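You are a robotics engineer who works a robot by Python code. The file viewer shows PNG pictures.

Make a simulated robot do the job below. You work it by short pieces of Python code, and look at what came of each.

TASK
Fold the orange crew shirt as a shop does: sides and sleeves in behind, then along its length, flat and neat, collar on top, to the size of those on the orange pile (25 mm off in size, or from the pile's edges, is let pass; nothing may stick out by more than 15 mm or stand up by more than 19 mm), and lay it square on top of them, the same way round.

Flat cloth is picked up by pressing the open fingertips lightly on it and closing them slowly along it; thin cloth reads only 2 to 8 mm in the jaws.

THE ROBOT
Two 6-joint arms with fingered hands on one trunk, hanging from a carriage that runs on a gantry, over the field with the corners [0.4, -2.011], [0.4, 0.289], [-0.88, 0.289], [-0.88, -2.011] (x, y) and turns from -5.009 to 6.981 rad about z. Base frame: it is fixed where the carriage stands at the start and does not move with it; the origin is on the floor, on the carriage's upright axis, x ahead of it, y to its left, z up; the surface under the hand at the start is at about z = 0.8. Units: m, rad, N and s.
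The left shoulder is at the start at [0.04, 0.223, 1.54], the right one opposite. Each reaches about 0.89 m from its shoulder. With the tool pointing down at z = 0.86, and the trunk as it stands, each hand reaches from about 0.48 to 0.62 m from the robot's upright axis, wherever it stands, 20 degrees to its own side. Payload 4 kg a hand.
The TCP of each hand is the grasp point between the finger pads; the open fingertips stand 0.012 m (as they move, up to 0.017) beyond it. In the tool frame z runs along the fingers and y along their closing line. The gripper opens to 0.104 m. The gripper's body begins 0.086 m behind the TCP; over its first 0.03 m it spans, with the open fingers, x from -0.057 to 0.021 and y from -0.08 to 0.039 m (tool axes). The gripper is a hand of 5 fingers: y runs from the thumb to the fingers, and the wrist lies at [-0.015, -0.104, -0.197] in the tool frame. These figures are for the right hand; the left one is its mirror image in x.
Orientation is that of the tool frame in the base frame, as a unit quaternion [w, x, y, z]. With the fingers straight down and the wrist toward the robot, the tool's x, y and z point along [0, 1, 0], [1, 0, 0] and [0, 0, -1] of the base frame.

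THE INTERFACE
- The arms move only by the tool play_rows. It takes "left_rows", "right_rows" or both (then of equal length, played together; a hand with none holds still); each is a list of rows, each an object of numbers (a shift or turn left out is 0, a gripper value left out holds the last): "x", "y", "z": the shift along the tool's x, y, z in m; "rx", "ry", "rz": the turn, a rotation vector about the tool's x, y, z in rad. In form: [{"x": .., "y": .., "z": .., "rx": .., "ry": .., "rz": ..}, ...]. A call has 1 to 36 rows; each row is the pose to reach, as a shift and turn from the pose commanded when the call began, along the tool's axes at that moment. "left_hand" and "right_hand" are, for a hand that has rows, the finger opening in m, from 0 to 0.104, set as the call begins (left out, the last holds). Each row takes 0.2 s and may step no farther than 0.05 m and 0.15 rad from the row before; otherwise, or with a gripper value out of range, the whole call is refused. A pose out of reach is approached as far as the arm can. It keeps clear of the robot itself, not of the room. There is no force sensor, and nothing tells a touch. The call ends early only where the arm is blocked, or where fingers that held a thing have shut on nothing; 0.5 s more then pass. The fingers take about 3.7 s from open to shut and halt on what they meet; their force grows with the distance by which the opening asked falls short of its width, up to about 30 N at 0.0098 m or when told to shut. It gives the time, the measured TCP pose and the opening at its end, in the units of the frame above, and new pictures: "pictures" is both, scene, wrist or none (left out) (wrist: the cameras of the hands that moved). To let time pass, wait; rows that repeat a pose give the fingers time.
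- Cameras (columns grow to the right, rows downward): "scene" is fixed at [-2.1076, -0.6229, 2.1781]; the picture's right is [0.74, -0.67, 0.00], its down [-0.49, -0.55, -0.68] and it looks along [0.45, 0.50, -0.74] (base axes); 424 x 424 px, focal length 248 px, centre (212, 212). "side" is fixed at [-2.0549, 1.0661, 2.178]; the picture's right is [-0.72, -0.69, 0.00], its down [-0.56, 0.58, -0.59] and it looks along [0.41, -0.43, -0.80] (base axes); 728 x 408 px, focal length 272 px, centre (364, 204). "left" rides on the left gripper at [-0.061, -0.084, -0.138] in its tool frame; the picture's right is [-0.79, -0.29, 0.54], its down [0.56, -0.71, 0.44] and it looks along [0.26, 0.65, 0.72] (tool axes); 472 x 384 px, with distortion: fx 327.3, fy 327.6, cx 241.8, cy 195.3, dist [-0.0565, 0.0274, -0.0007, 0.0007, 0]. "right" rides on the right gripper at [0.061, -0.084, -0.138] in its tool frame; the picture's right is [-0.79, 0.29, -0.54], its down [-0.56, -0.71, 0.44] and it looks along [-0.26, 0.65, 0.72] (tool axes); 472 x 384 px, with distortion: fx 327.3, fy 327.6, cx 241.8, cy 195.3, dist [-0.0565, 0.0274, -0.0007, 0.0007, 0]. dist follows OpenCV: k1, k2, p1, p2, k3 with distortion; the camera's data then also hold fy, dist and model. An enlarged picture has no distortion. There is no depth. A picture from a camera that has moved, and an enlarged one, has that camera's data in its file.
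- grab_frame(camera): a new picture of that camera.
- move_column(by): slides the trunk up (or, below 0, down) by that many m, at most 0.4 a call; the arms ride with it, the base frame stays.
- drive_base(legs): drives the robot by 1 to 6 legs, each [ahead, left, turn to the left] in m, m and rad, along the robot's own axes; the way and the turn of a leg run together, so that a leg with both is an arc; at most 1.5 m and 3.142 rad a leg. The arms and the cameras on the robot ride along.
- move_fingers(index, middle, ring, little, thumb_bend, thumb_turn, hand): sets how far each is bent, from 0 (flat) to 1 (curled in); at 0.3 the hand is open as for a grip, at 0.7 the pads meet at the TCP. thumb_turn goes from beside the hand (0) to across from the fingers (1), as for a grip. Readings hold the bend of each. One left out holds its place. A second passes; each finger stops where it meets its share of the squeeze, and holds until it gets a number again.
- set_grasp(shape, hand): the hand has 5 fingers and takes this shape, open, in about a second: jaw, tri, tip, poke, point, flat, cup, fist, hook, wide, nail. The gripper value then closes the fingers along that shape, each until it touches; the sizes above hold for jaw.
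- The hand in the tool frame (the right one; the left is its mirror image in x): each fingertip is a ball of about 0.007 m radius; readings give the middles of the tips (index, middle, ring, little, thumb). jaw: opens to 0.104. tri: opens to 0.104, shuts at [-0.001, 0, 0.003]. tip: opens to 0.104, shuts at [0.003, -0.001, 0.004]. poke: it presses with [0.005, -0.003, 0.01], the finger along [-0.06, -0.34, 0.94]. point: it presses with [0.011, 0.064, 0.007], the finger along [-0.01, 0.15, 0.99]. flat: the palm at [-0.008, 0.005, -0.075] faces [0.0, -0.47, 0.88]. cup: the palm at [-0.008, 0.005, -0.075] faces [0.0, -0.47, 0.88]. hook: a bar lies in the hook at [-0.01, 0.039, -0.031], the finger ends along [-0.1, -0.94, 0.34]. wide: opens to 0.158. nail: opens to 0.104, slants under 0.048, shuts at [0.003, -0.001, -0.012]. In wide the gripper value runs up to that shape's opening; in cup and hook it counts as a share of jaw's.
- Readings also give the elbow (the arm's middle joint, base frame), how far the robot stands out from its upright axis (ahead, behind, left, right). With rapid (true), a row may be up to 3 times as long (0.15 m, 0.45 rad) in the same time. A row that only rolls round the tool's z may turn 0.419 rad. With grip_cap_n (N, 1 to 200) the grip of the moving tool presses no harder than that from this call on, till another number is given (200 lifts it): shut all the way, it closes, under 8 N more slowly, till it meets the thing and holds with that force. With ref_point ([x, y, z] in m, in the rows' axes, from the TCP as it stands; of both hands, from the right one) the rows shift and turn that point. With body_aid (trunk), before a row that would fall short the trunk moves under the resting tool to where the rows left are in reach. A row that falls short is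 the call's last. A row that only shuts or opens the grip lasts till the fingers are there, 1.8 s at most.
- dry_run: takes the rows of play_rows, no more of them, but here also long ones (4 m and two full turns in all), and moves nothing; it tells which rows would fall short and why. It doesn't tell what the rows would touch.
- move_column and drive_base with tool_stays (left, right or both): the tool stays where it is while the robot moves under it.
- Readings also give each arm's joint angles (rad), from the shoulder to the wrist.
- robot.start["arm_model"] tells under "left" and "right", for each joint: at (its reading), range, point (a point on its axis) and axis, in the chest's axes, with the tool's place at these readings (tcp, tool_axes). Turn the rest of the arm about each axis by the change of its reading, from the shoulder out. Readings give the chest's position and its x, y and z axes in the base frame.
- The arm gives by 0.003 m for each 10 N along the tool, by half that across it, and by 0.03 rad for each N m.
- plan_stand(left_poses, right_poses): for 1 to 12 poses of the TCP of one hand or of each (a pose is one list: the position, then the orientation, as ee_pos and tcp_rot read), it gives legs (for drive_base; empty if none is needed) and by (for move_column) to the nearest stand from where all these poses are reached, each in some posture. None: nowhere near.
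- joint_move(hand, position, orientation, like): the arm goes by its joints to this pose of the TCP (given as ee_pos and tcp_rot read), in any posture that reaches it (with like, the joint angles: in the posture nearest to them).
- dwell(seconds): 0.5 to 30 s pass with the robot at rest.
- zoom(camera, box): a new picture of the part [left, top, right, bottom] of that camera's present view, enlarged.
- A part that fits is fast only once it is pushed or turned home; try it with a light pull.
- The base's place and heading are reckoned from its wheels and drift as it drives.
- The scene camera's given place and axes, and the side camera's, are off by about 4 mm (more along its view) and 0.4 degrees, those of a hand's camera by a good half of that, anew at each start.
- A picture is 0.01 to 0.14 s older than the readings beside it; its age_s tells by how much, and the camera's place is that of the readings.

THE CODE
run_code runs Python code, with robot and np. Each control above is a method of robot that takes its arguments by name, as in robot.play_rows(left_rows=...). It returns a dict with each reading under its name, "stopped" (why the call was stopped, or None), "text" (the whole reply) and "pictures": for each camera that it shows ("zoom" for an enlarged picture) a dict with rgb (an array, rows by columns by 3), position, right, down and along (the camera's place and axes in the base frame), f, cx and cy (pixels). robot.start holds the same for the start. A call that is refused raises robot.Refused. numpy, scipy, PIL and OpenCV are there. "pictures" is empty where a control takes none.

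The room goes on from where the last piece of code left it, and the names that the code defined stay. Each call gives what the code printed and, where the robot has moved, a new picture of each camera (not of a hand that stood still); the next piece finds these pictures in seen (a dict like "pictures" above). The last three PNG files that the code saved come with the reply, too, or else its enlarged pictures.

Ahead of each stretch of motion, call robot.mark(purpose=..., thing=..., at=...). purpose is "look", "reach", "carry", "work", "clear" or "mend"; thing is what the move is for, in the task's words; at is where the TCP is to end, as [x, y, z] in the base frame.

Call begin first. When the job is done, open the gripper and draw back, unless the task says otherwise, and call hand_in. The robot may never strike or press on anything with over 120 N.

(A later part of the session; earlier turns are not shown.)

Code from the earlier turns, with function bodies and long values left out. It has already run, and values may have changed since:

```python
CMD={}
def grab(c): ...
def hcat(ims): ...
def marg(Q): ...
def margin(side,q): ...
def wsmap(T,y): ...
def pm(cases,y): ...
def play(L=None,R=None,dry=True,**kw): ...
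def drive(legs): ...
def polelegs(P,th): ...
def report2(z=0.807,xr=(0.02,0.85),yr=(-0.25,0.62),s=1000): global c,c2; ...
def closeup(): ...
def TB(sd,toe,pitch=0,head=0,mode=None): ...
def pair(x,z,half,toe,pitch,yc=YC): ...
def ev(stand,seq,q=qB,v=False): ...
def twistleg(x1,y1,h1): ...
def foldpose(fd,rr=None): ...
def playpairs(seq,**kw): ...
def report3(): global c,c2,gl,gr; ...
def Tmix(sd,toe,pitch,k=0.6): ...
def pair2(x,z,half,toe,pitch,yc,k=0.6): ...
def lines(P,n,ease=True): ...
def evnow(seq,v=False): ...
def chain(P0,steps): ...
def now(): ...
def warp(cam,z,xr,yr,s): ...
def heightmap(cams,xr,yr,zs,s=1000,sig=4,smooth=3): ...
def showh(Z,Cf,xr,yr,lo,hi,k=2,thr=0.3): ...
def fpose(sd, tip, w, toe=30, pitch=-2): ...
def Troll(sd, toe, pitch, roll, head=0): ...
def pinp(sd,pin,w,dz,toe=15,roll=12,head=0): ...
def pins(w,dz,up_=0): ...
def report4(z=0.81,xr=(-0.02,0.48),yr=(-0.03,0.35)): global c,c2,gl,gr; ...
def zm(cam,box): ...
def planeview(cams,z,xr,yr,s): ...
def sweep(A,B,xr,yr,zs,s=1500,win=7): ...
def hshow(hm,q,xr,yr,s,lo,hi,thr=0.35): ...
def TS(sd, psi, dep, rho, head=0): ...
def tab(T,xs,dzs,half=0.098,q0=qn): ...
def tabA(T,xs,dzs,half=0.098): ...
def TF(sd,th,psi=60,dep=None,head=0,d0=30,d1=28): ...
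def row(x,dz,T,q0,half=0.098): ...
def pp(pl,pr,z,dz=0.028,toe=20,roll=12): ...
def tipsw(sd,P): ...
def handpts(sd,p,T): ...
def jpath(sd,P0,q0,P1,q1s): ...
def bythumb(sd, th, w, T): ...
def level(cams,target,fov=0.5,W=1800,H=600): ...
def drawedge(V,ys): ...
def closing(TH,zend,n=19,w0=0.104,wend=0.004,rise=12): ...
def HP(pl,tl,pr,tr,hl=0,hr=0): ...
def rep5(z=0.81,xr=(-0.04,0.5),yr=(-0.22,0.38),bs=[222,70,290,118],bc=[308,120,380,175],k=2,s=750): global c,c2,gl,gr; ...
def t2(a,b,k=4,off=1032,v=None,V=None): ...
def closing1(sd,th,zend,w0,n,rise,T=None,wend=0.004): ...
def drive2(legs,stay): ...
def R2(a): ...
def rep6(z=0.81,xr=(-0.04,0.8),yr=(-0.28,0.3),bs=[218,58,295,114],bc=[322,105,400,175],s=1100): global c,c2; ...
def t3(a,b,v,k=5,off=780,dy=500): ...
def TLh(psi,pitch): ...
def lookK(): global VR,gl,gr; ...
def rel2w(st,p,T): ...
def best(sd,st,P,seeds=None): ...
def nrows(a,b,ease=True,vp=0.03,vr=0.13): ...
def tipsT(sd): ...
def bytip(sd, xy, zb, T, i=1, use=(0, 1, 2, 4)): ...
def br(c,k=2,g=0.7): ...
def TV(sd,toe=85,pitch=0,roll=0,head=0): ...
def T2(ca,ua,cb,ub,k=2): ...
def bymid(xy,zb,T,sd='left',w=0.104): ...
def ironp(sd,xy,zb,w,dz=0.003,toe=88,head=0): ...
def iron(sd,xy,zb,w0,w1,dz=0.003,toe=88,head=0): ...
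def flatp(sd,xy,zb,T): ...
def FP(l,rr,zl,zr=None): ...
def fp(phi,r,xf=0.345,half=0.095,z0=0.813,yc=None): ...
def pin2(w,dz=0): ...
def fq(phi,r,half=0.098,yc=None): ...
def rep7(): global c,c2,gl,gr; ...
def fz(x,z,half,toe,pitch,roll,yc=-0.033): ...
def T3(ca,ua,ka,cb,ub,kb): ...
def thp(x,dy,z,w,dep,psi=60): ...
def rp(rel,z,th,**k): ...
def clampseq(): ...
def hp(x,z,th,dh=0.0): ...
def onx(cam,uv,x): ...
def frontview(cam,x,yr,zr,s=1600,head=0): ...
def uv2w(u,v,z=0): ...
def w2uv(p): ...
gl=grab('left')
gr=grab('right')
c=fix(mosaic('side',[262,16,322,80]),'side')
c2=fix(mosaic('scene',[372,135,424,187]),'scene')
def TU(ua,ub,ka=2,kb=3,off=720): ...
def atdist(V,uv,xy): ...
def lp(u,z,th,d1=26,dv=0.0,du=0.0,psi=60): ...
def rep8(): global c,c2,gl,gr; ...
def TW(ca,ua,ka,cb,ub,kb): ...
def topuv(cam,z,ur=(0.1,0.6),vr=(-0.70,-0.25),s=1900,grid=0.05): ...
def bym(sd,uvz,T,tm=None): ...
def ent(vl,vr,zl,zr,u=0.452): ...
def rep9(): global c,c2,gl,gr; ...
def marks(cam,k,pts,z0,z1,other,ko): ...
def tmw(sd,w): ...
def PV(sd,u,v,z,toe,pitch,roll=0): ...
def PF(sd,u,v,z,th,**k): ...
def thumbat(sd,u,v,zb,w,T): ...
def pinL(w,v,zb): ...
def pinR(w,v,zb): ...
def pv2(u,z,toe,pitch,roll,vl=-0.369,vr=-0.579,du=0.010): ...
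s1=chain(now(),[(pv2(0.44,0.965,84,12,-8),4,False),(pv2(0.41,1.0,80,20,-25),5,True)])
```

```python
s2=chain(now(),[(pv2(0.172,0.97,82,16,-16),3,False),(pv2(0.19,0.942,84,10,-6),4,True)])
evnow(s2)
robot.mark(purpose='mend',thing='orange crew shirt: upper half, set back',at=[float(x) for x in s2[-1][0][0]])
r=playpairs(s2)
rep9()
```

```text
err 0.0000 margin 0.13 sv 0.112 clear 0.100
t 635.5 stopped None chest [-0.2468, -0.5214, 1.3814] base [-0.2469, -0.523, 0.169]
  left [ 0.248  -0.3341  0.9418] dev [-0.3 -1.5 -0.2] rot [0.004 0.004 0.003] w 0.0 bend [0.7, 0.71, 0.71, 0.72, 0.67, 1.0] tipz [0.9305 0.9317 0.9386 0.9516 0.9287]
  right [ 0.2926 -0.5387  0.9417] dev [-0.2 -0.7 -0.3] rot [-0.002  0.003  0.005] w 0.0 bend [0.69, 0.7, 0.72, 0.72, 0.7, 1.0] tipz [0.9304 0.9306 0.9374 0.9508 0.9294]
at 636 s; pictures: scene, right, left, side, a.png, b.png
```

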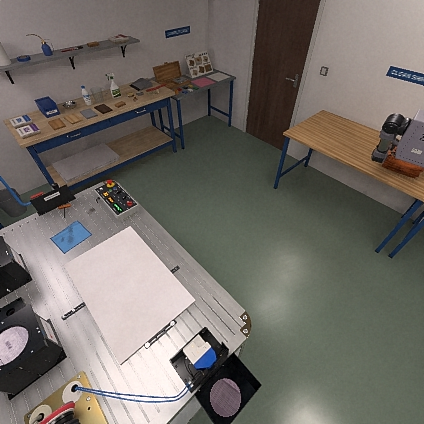

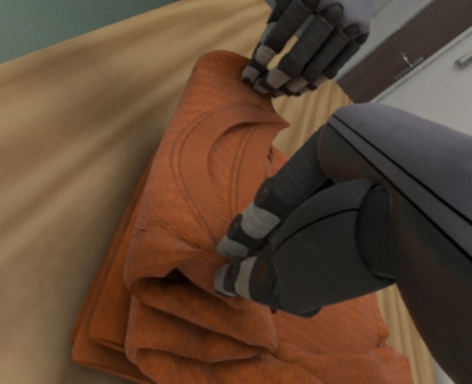

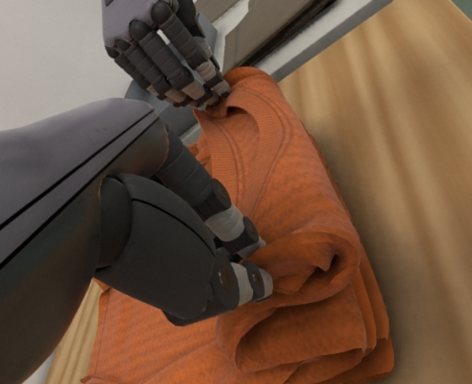

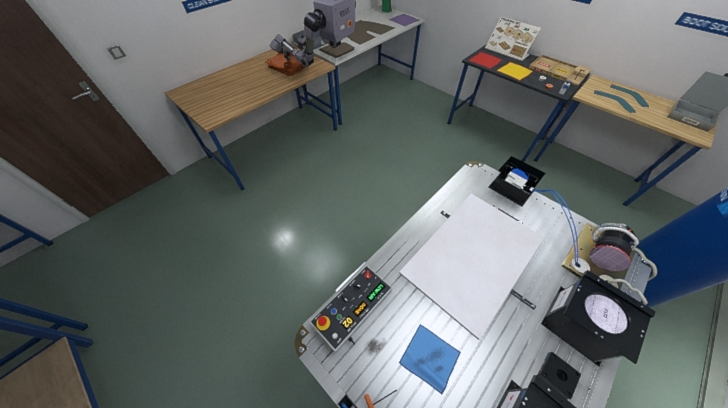

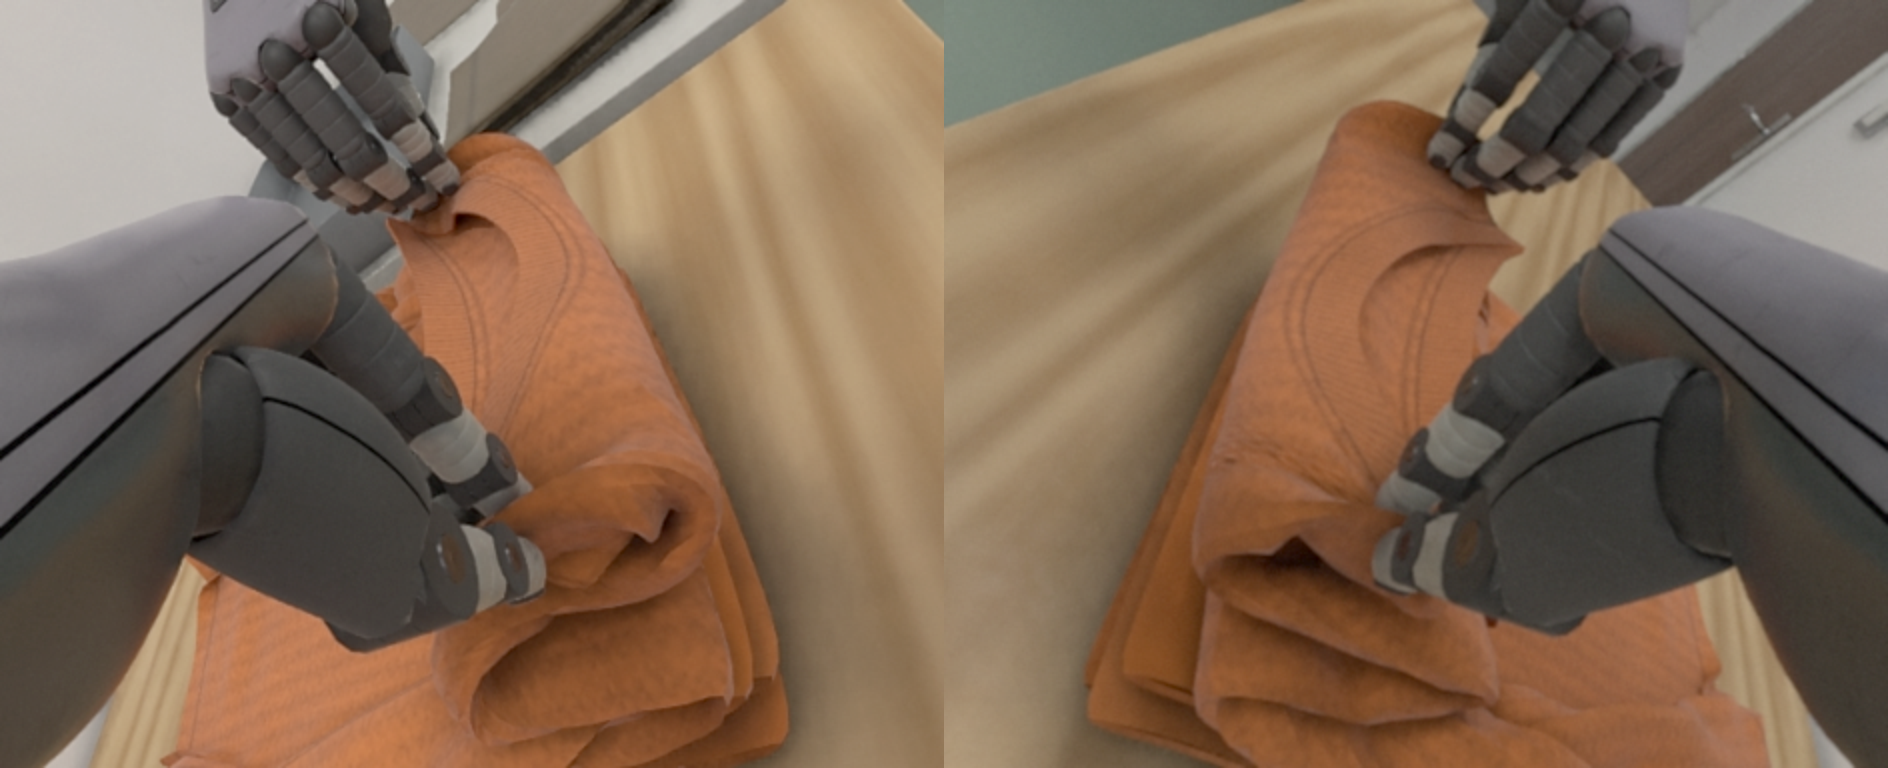

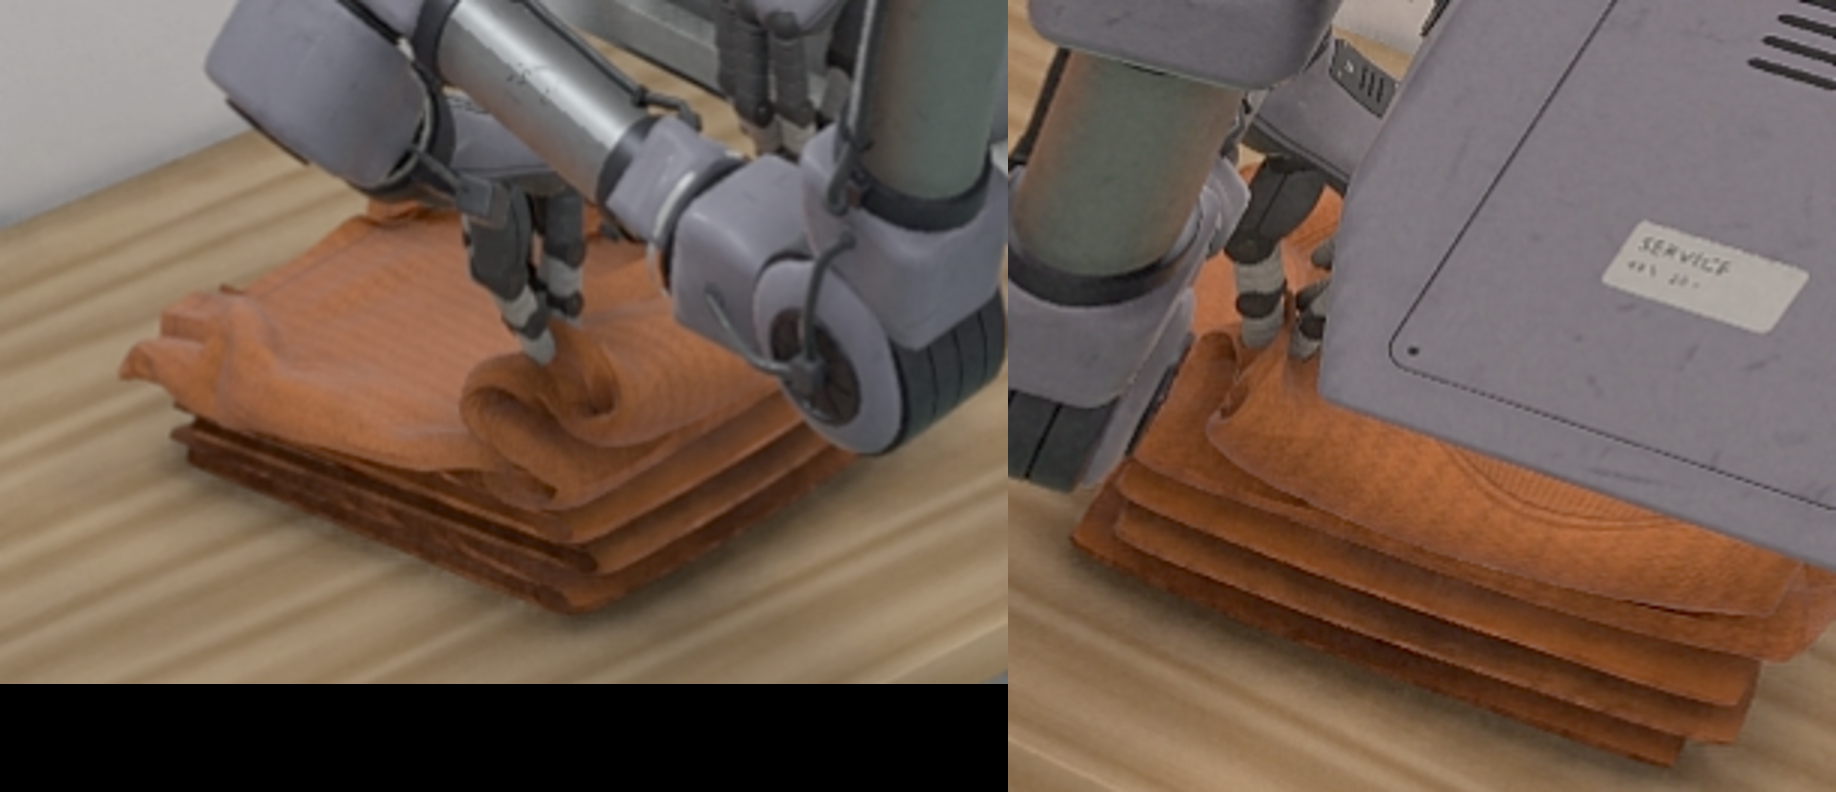

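```python
s3=chain(now(),[(pv2(0.212,0.938,84,10,-4,vl=-0.366,vr=-0.582),3,True)])
evnow(s3)
r=playpairs(s3)
robot.mark(purpose='clear',thing='orange crew shirt: shoulders',at=[float(x) for x in s3[-1][0][0]])
r=playpairs([tuple(now())]*3,lh=0.026,rh=0.026)
rep9()
```

```text
err 0.0000 margin 0.15 sv 0.124 clear 0.102
t 637.0 stopped None chest [-0.2467, -0.5215, 1.3813] base [-0.247, -0.523, 0.169]
  left [ 0.269  -0.3275  0.9375] dev [-0.5 -1.5 -0.5] rot [-0.003  0.002  0.003] w 0.0 bend [0.7, 0.71, 0.71, 0.72, 0.67, 1.0] tipz [0.9264 0.927  0.9334 0.9458 0.9243]
  right [ 0.3152 -0.5377  0.9378] dev [ 0.2 -0.3 -0.2] rot [-0.002 -0.002  0.003] w 0.0 bend [0.69, 0.7, 0.72, 0.72, 0.7, 1.0] tipz [0.9266 0.9264 0.9328 0.9456 0.9255]
t 638.5 stopped None chest [-0.2467, -0.5214, 1.3814] base [-0.2469, -0.523, 0.169]
  left [ 0.269  -0.3273  0.9375] dev [-0.5 -1.3 -0.5] rot [-0.001  0.003  0.003] w 0.0288 bend [0.6, 0.6, 0.6, 0.6, 0.58, 1.0] tipz [0.93   0.9312 0.9355 0.9506 0.9249]
  right [ 0.3148 -0.5377  0.9384] dev [-0.2 -0.3  0.4] rot [-0.002 -0.002  0.003] w 0.026 bend [0.6, 0.6, 0.6, 0.6, 0.6, 1.0] tipz [0.9295 0.9315 0.9359 0.9504 0.9255]
at 639 s; pictures: scene, right, left, side, a.png, b.png
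```

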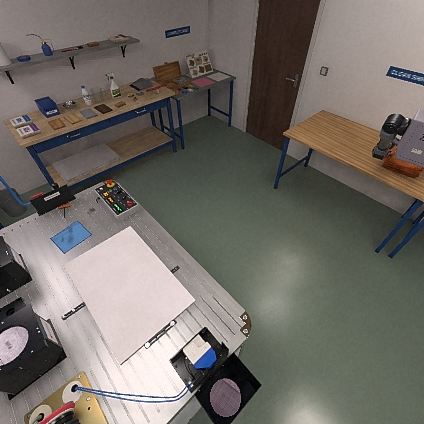

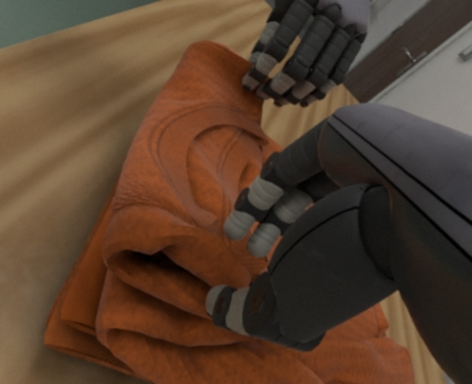

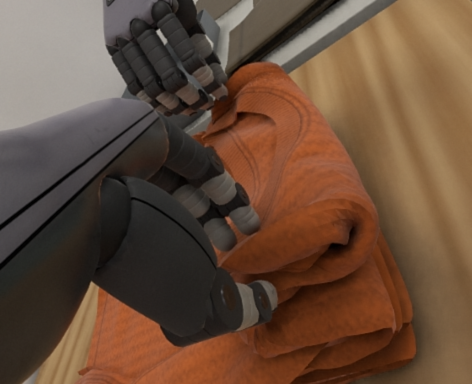

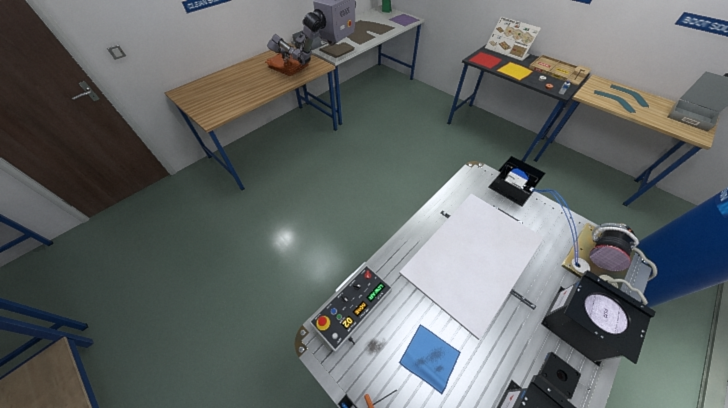

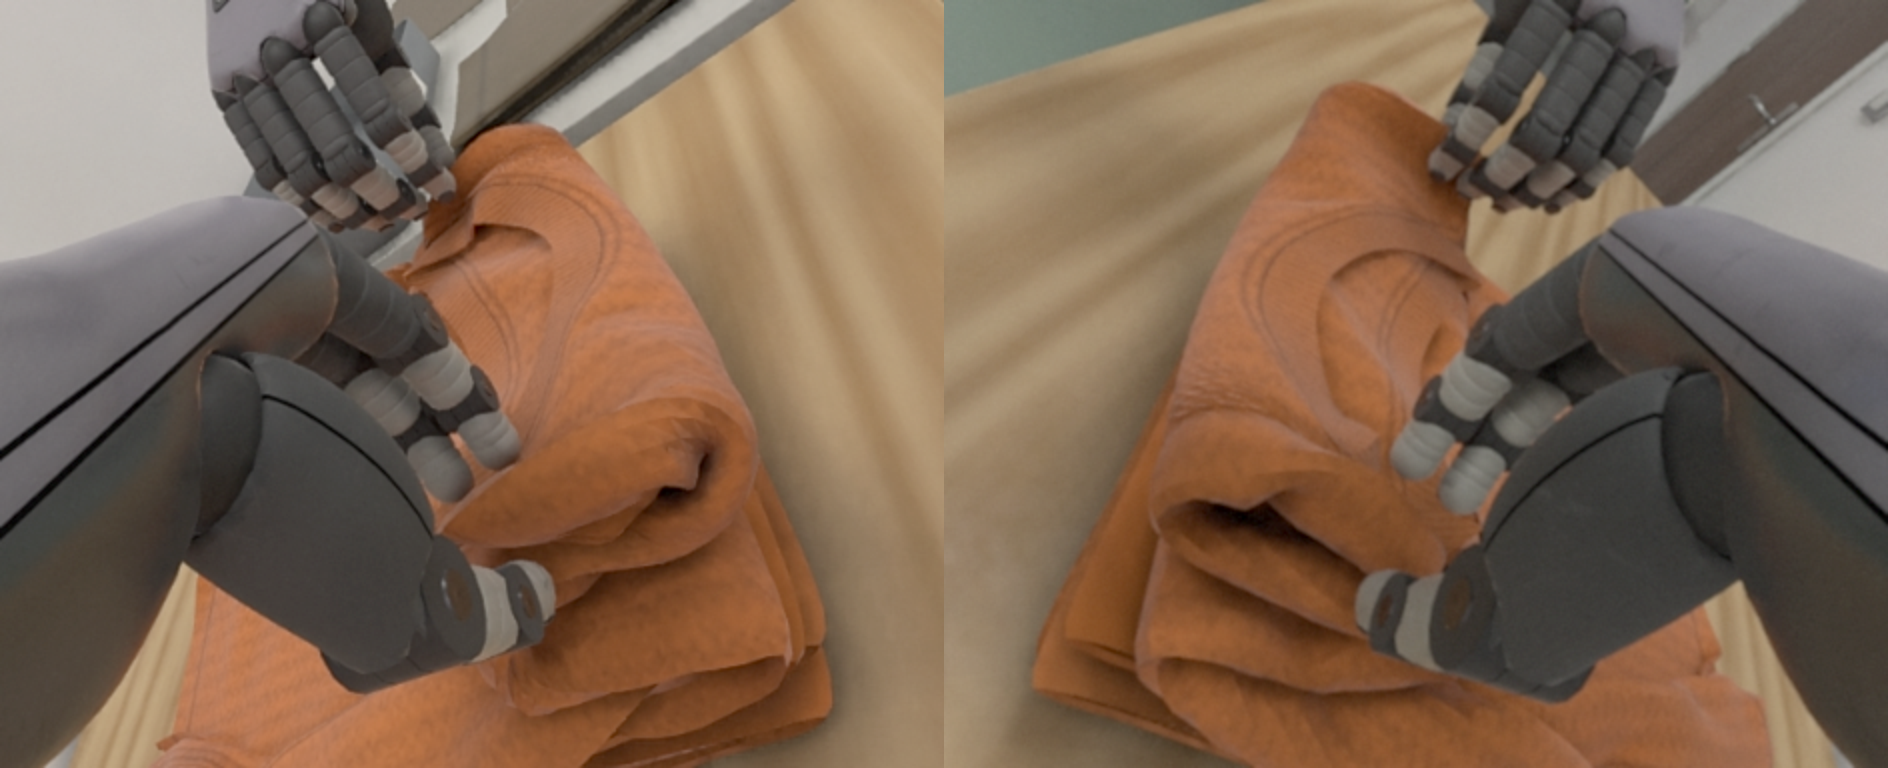

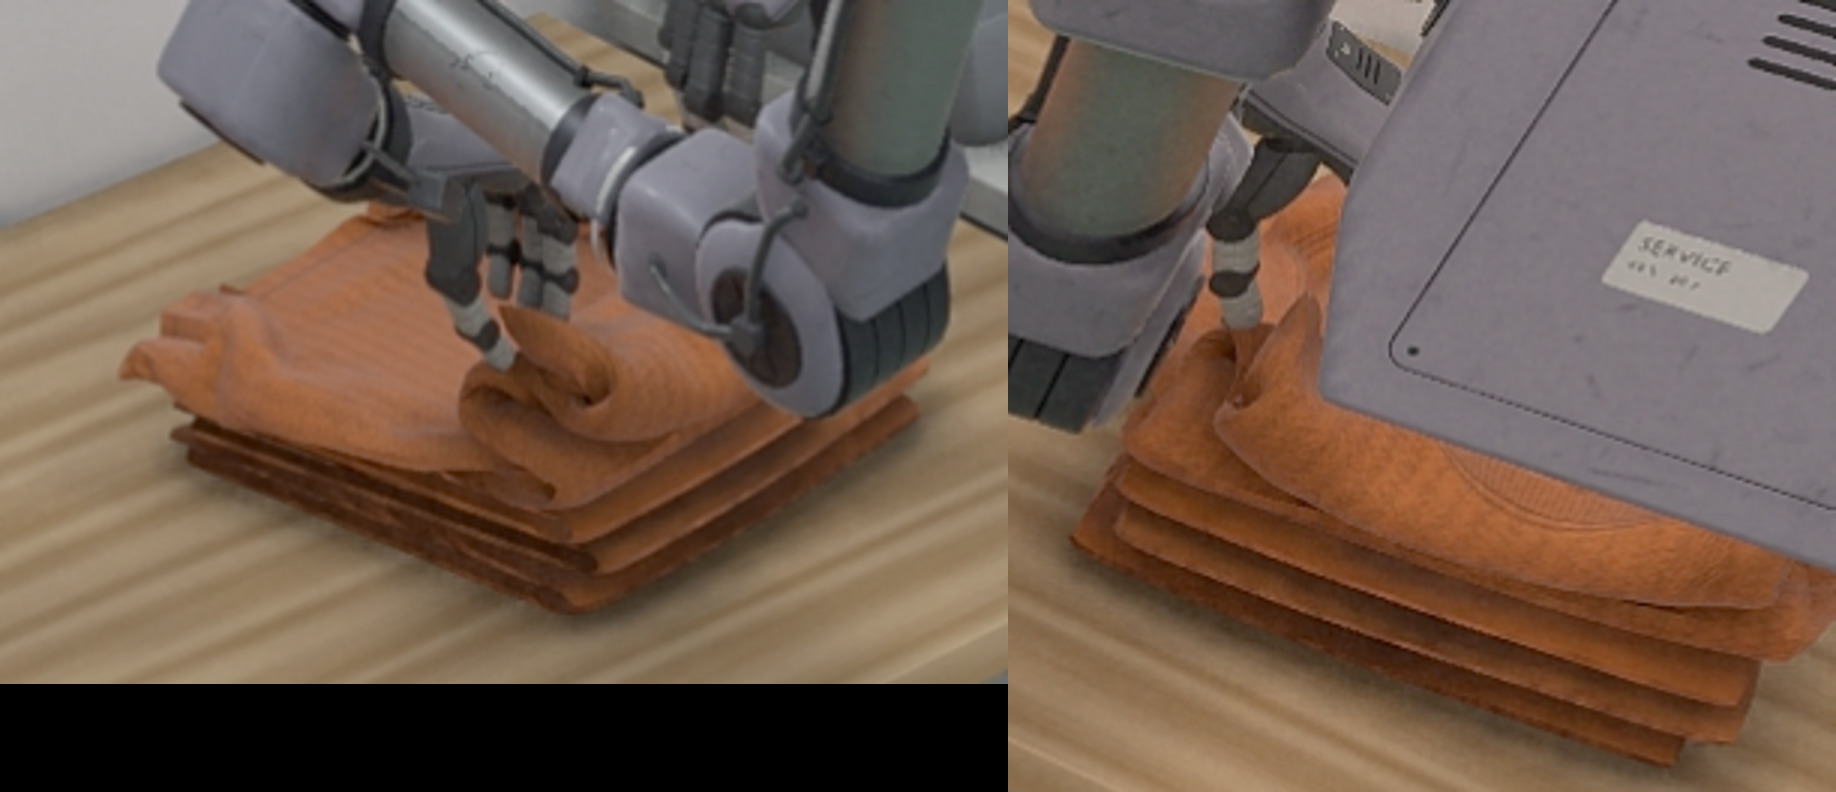

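```python
s4=chain(now(),[(pv2(0.214,0.965,84,10,-4,vl=-0.364,vr=-0.584),2,False),(pv2(0.225,1.0,84,10,-2,vl=-0.352,vr=-0.596),3,True)])
evnow(s4)
robot.mark(purpose='mend',thing='orange crew shirt: lower side flaps',at=[float(x) for x in uv2w(0.45,-0.352,1.0)])
r=playpairs(s4,lh=0.04,rh=0.04)
gl0=grab('left');gr0=grab('right')
r=drive([[0.225,0,0]])
print(w2uv(CMD['left'][0]),w2uv(CMD['right'][0]))
rep9()
hcat([br(gl0),br(gr0)]).save('c.png')
```

```text
err 0.0000 margin 0.19 sv 0.127 clear 0.108
t 640.0 stopped None chest [-0.2467, -0.5215, 1.3813] base [-0.2469, -0.523, 0.169]
  left [ 0.2806 -0.3115  0.9998] dev [ 0.6 -1.5 -0.2] rot [0.006 0.001 0.002] w 0.0412 bend [0.55, 0.55, 0.55, 0.55, 0.53, 1.0] tipz [0.9933 0.9941 0.9985 1.0119 0.9866]
  right [ 0.3299 -0.5498  1.0003] dev [-0.2 -0.8  0.3] rot [-0.007  0.003  0.004] w 0.0393 bend [0.55, 0.55, 0.55, 0.55, 0.55, 1.0] tipz [0.9942 0.9949 0.9987 1.0113 0.9852]
t 641.9 stopped None chest [-0.0253, -0.4847, 1.3814] base [-0.0279, -0.4854, 0.167]
  left [ 0.5019 -0.2753  0.9997] dev [ 0.2 -1.3 -0.3] rot [0.006 0.001 0.002] w 0.0412 bend [0.55, 0.55, 0.55, 0.55, 0.53, 1.0] tipz [0.9932 0.994  0.9984 1.0119 0.9865]
  right [ 0.5512 -0.5137  1.0001] dev [-0.3 -0.6  0.1] rot [-0.007  0.003  0.004] w 0.0393 bend [0.55, 0.55, 0.55, 0.55, 0.55, 1.0] tipz [0.994  0.9947 0.9985 1.0111 0.985 ]
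[ 0.4496 -0.353   1.    ] [ 0.4593 -0.597   1.    ]
at 642 s; pictures: scene, right, left, side, a.png, b.png, c.png
```

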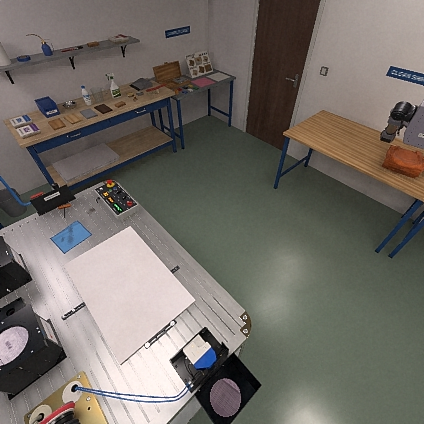

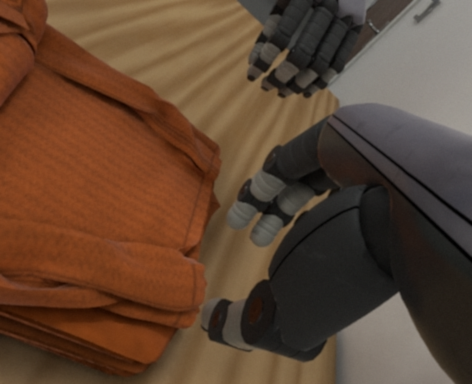

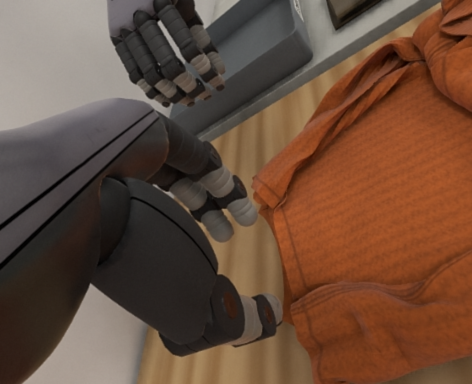

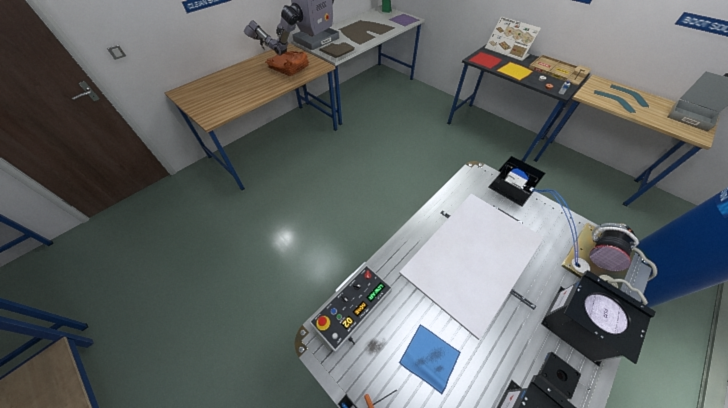

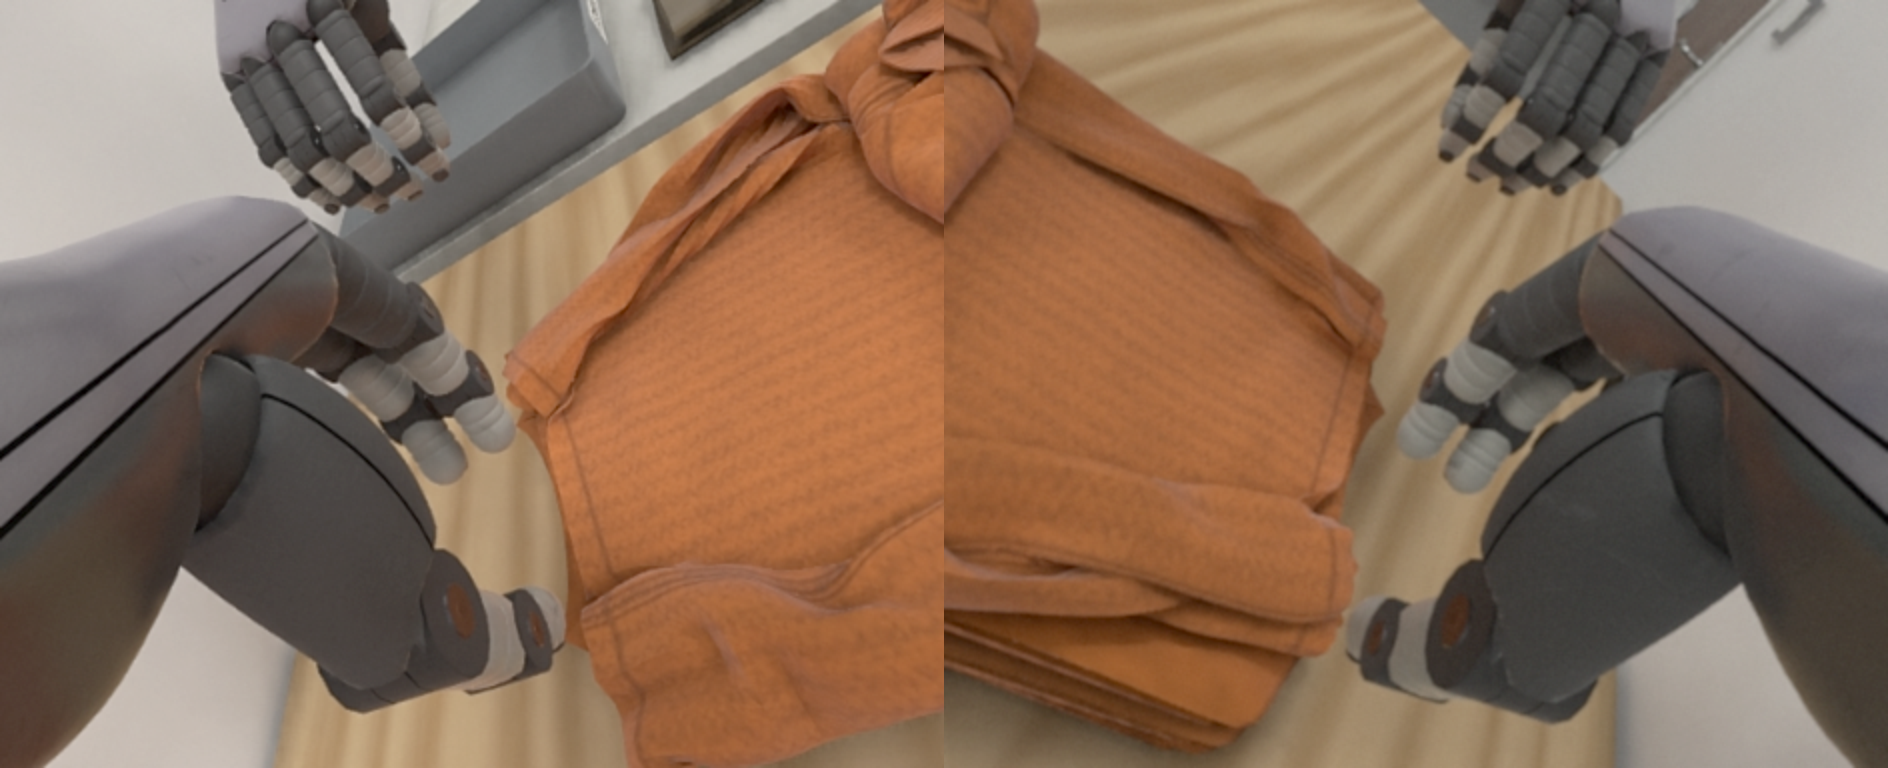

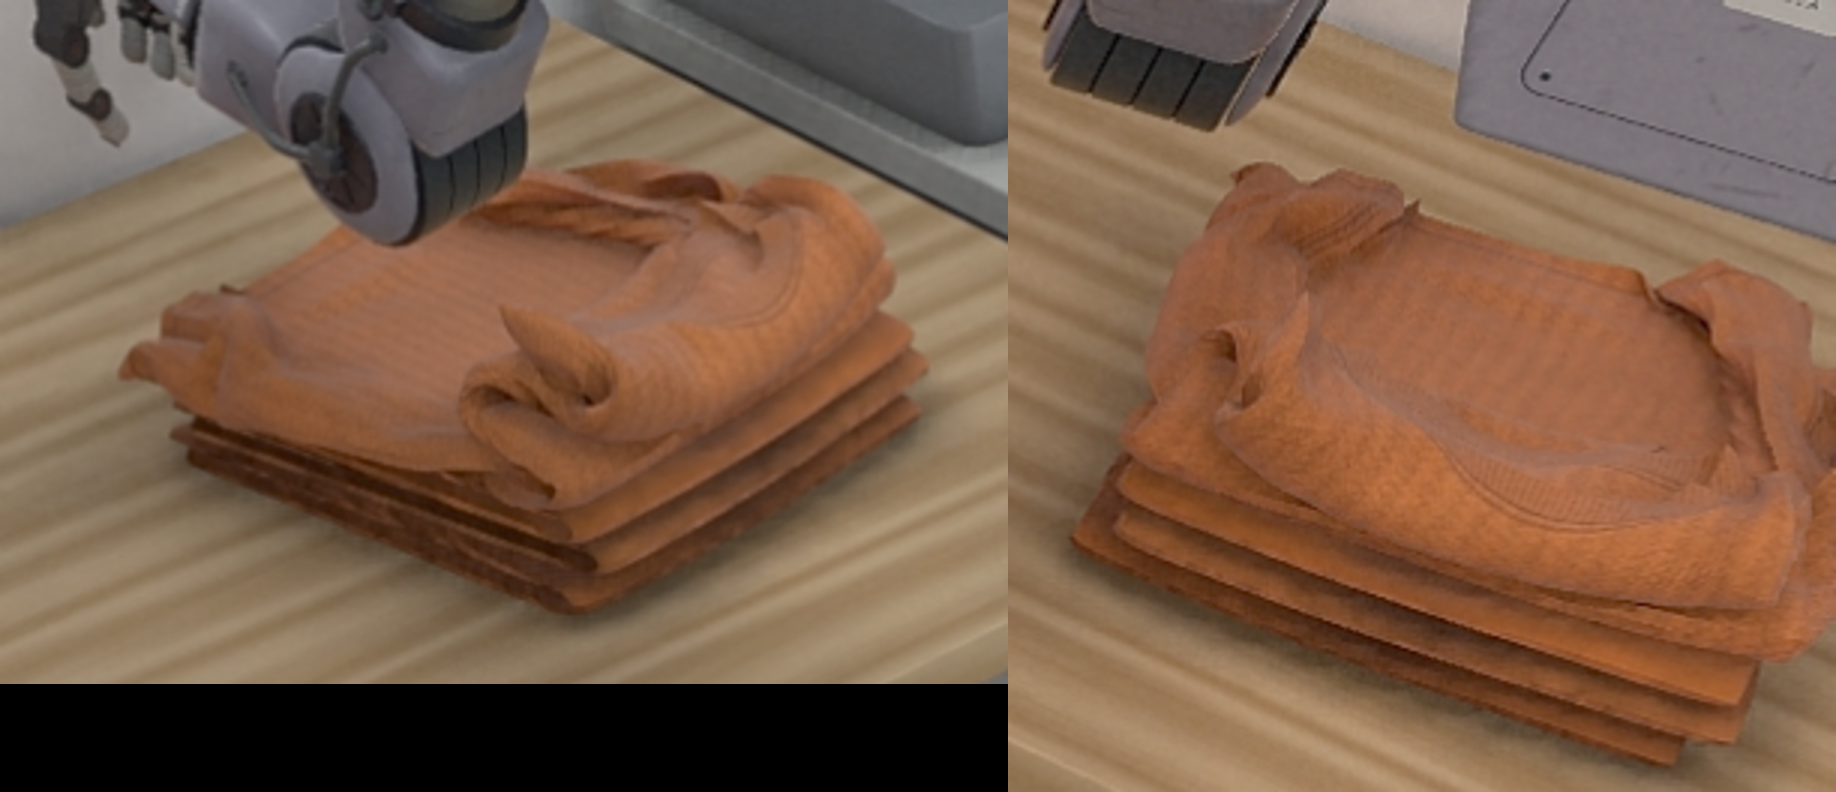

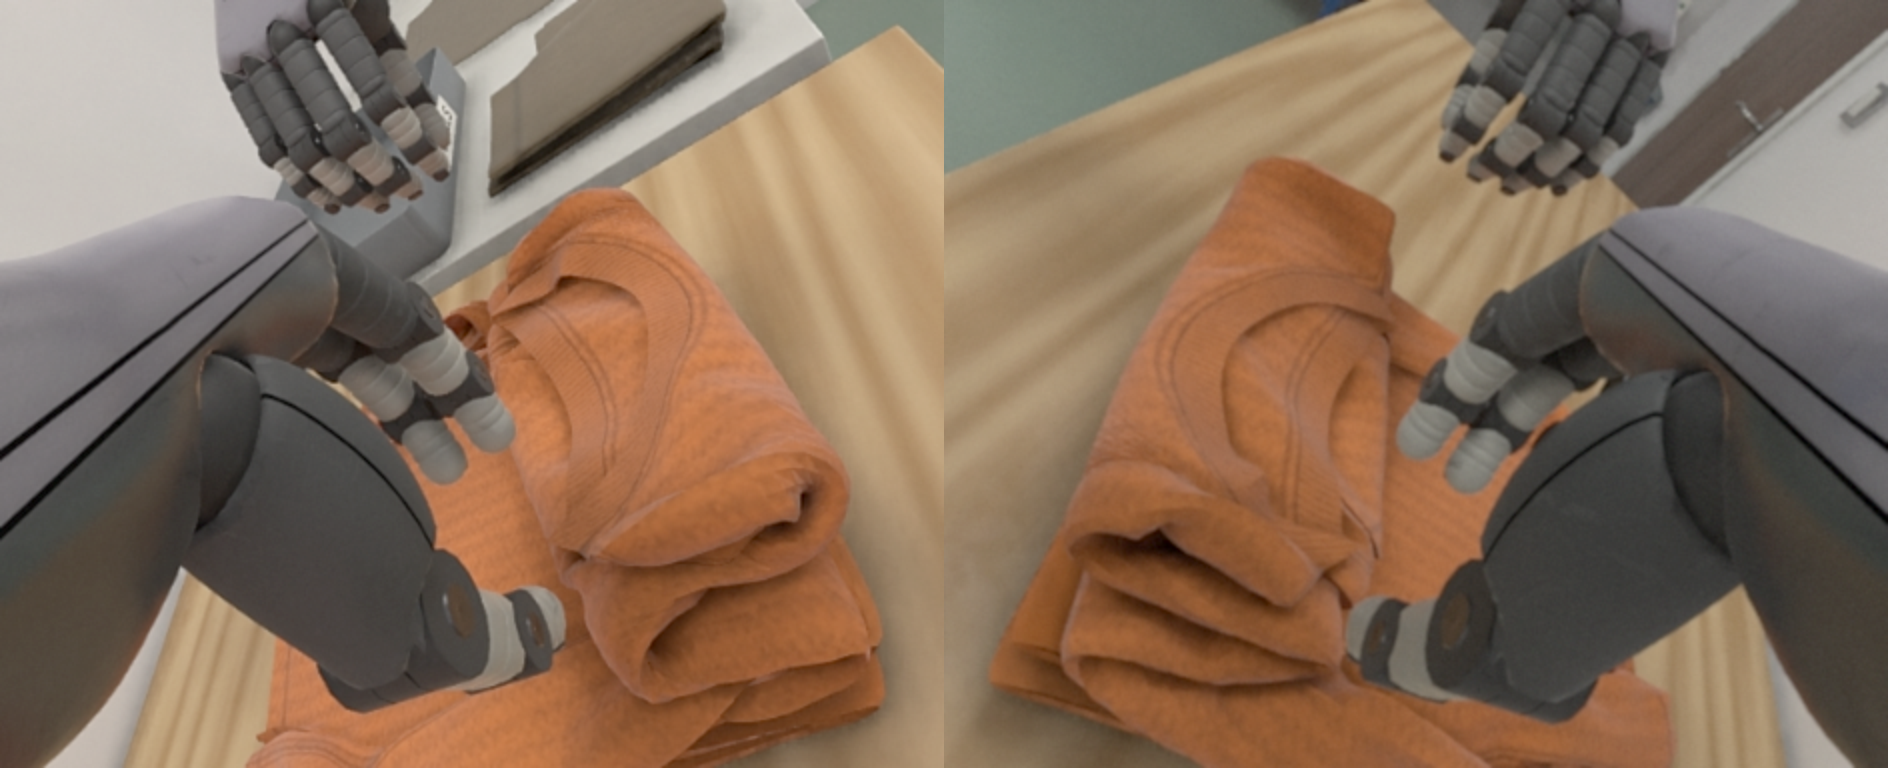

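```python
GL1,GR1,C1,C21=gl,gr,c,c2
hcat([topuv(gl,0.872,ur=(0.2,0.56),vr=(-0.68,-0.28),s=2300),topuv(gr,0.872,ur=(0.2,0.56),vr=(-0.68,-0.28),s=2300)]).save('a.png')
zl1=zm('left',[240,20,440,220]);zl2=zm('left',[272,224,472,384]);zr1=zm('right',[30,10,240,220]);zr2=zm('right',[0,184,220,384])
def fit(cam,w=940):
    k=w/cam['rgb'].shape[1];return br(cam,k),k
print([z['rgb'].shape for z in (zl1,zl2,zr1,zr2)])
hcat([fit(zl1)[0],fit(zr2)[0]]).save('b.png');hcat([fit(zl2)[0],fit(zr1)[0]]).save('c.png')
print([fit(z)[1] for z in (zl1,zr2,zl2,zr1)])
```

```text
[(383, 472, 3), (383, 472, 3), (383, 472, 3), (383, 472, 3)]
Traceback (most recent call last):
  File "code235", line 7, in <module>
    hcat([fit(zl1)[0],fit(zr2)[0]]).save('b.png');hcat([fit(zl2)[0],fit(zr1)[0]]).save('c.png')
          ~~~^^^^^
  File "code235", line 5, in fit
    k=w/cam['rgb'].shape[1];return br(cam,k),k
                                   ~~^^^^^^^
  File "code124", line 3, in br
    d=dict(c);d['rgb']=(255*(c['rgb']/255.)**g).astype('u1');return up(d,k)
                                                                    ~~^^^^^
  File "code18", line 4, in <lambda>
    up=lambda c,k:Image.fromarray(c['rgb']).resize((c['rgb'].shape[1]*k,c['rgb'].shape[0]*k),Image.BICUBIC)
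                  ~~~~~~~~~~~~~~~~~~~~~~~~~~~~~~~~^^^^^^^^^^^^^^^^^^^^^^^^^^^^^^^^^^^^^^^^^^^^^^^^^^^^^^^^^
TypeError: 'float' object cannot be interpreted as an integer
at 642 s; pictures: a.png
```

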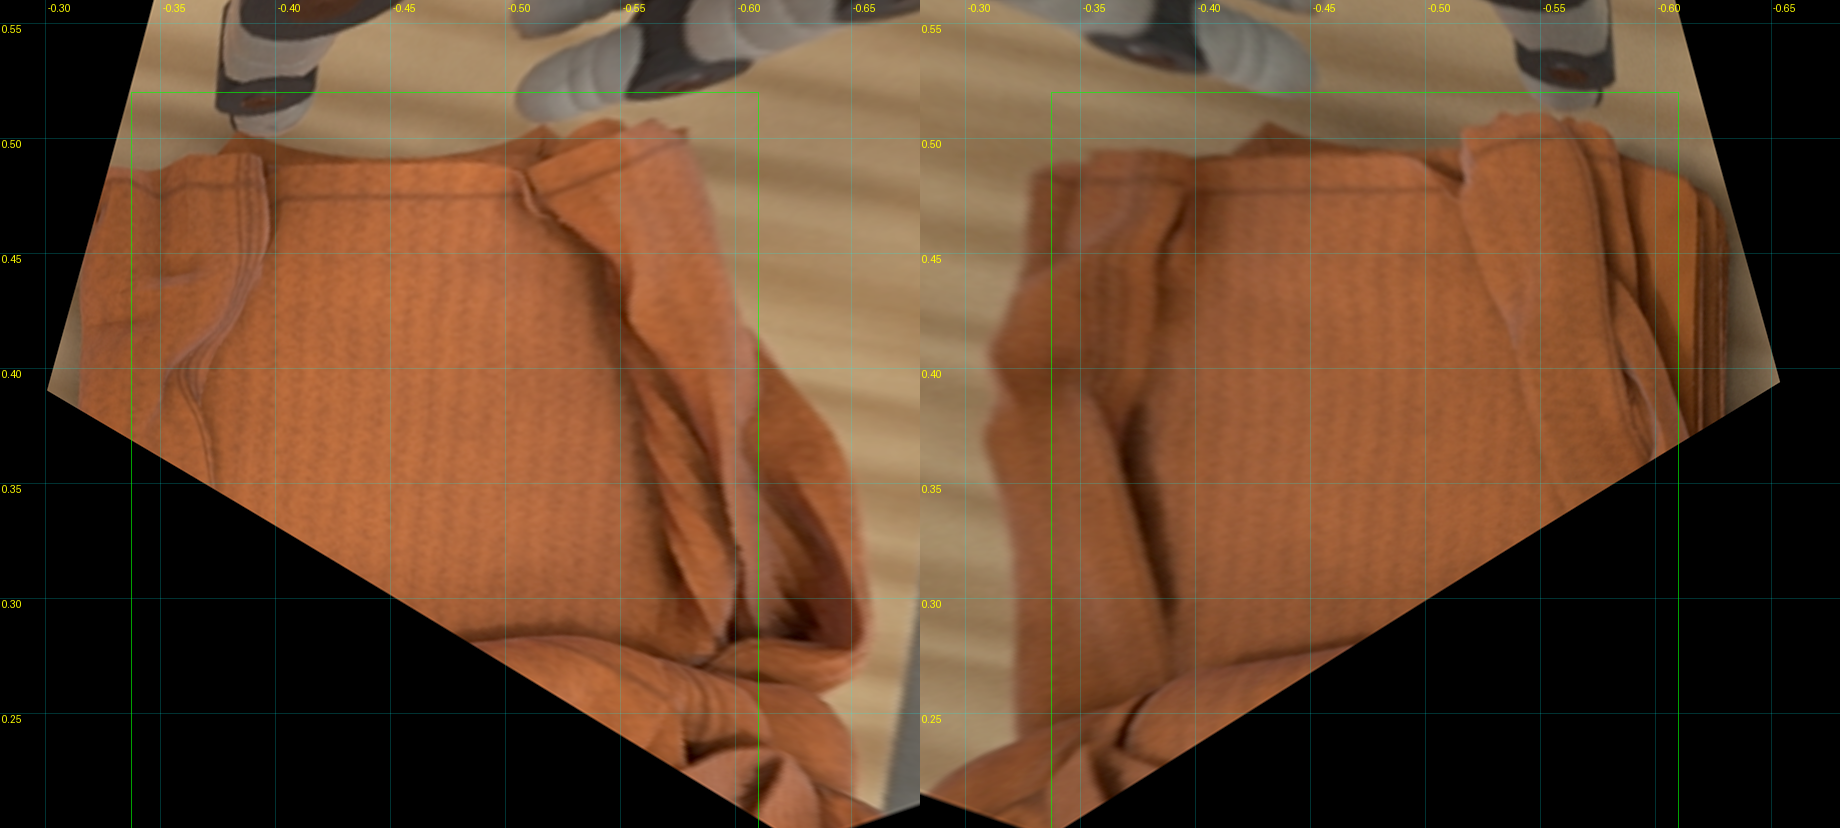

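```python
hcat([br(zl1,2),br(zr2,2)]).save('b.png');hcat([br(zl2,2),br(zr1,2)]).save('c.png')
```

```text
at 642 s; pictures: b.png, c.png
```

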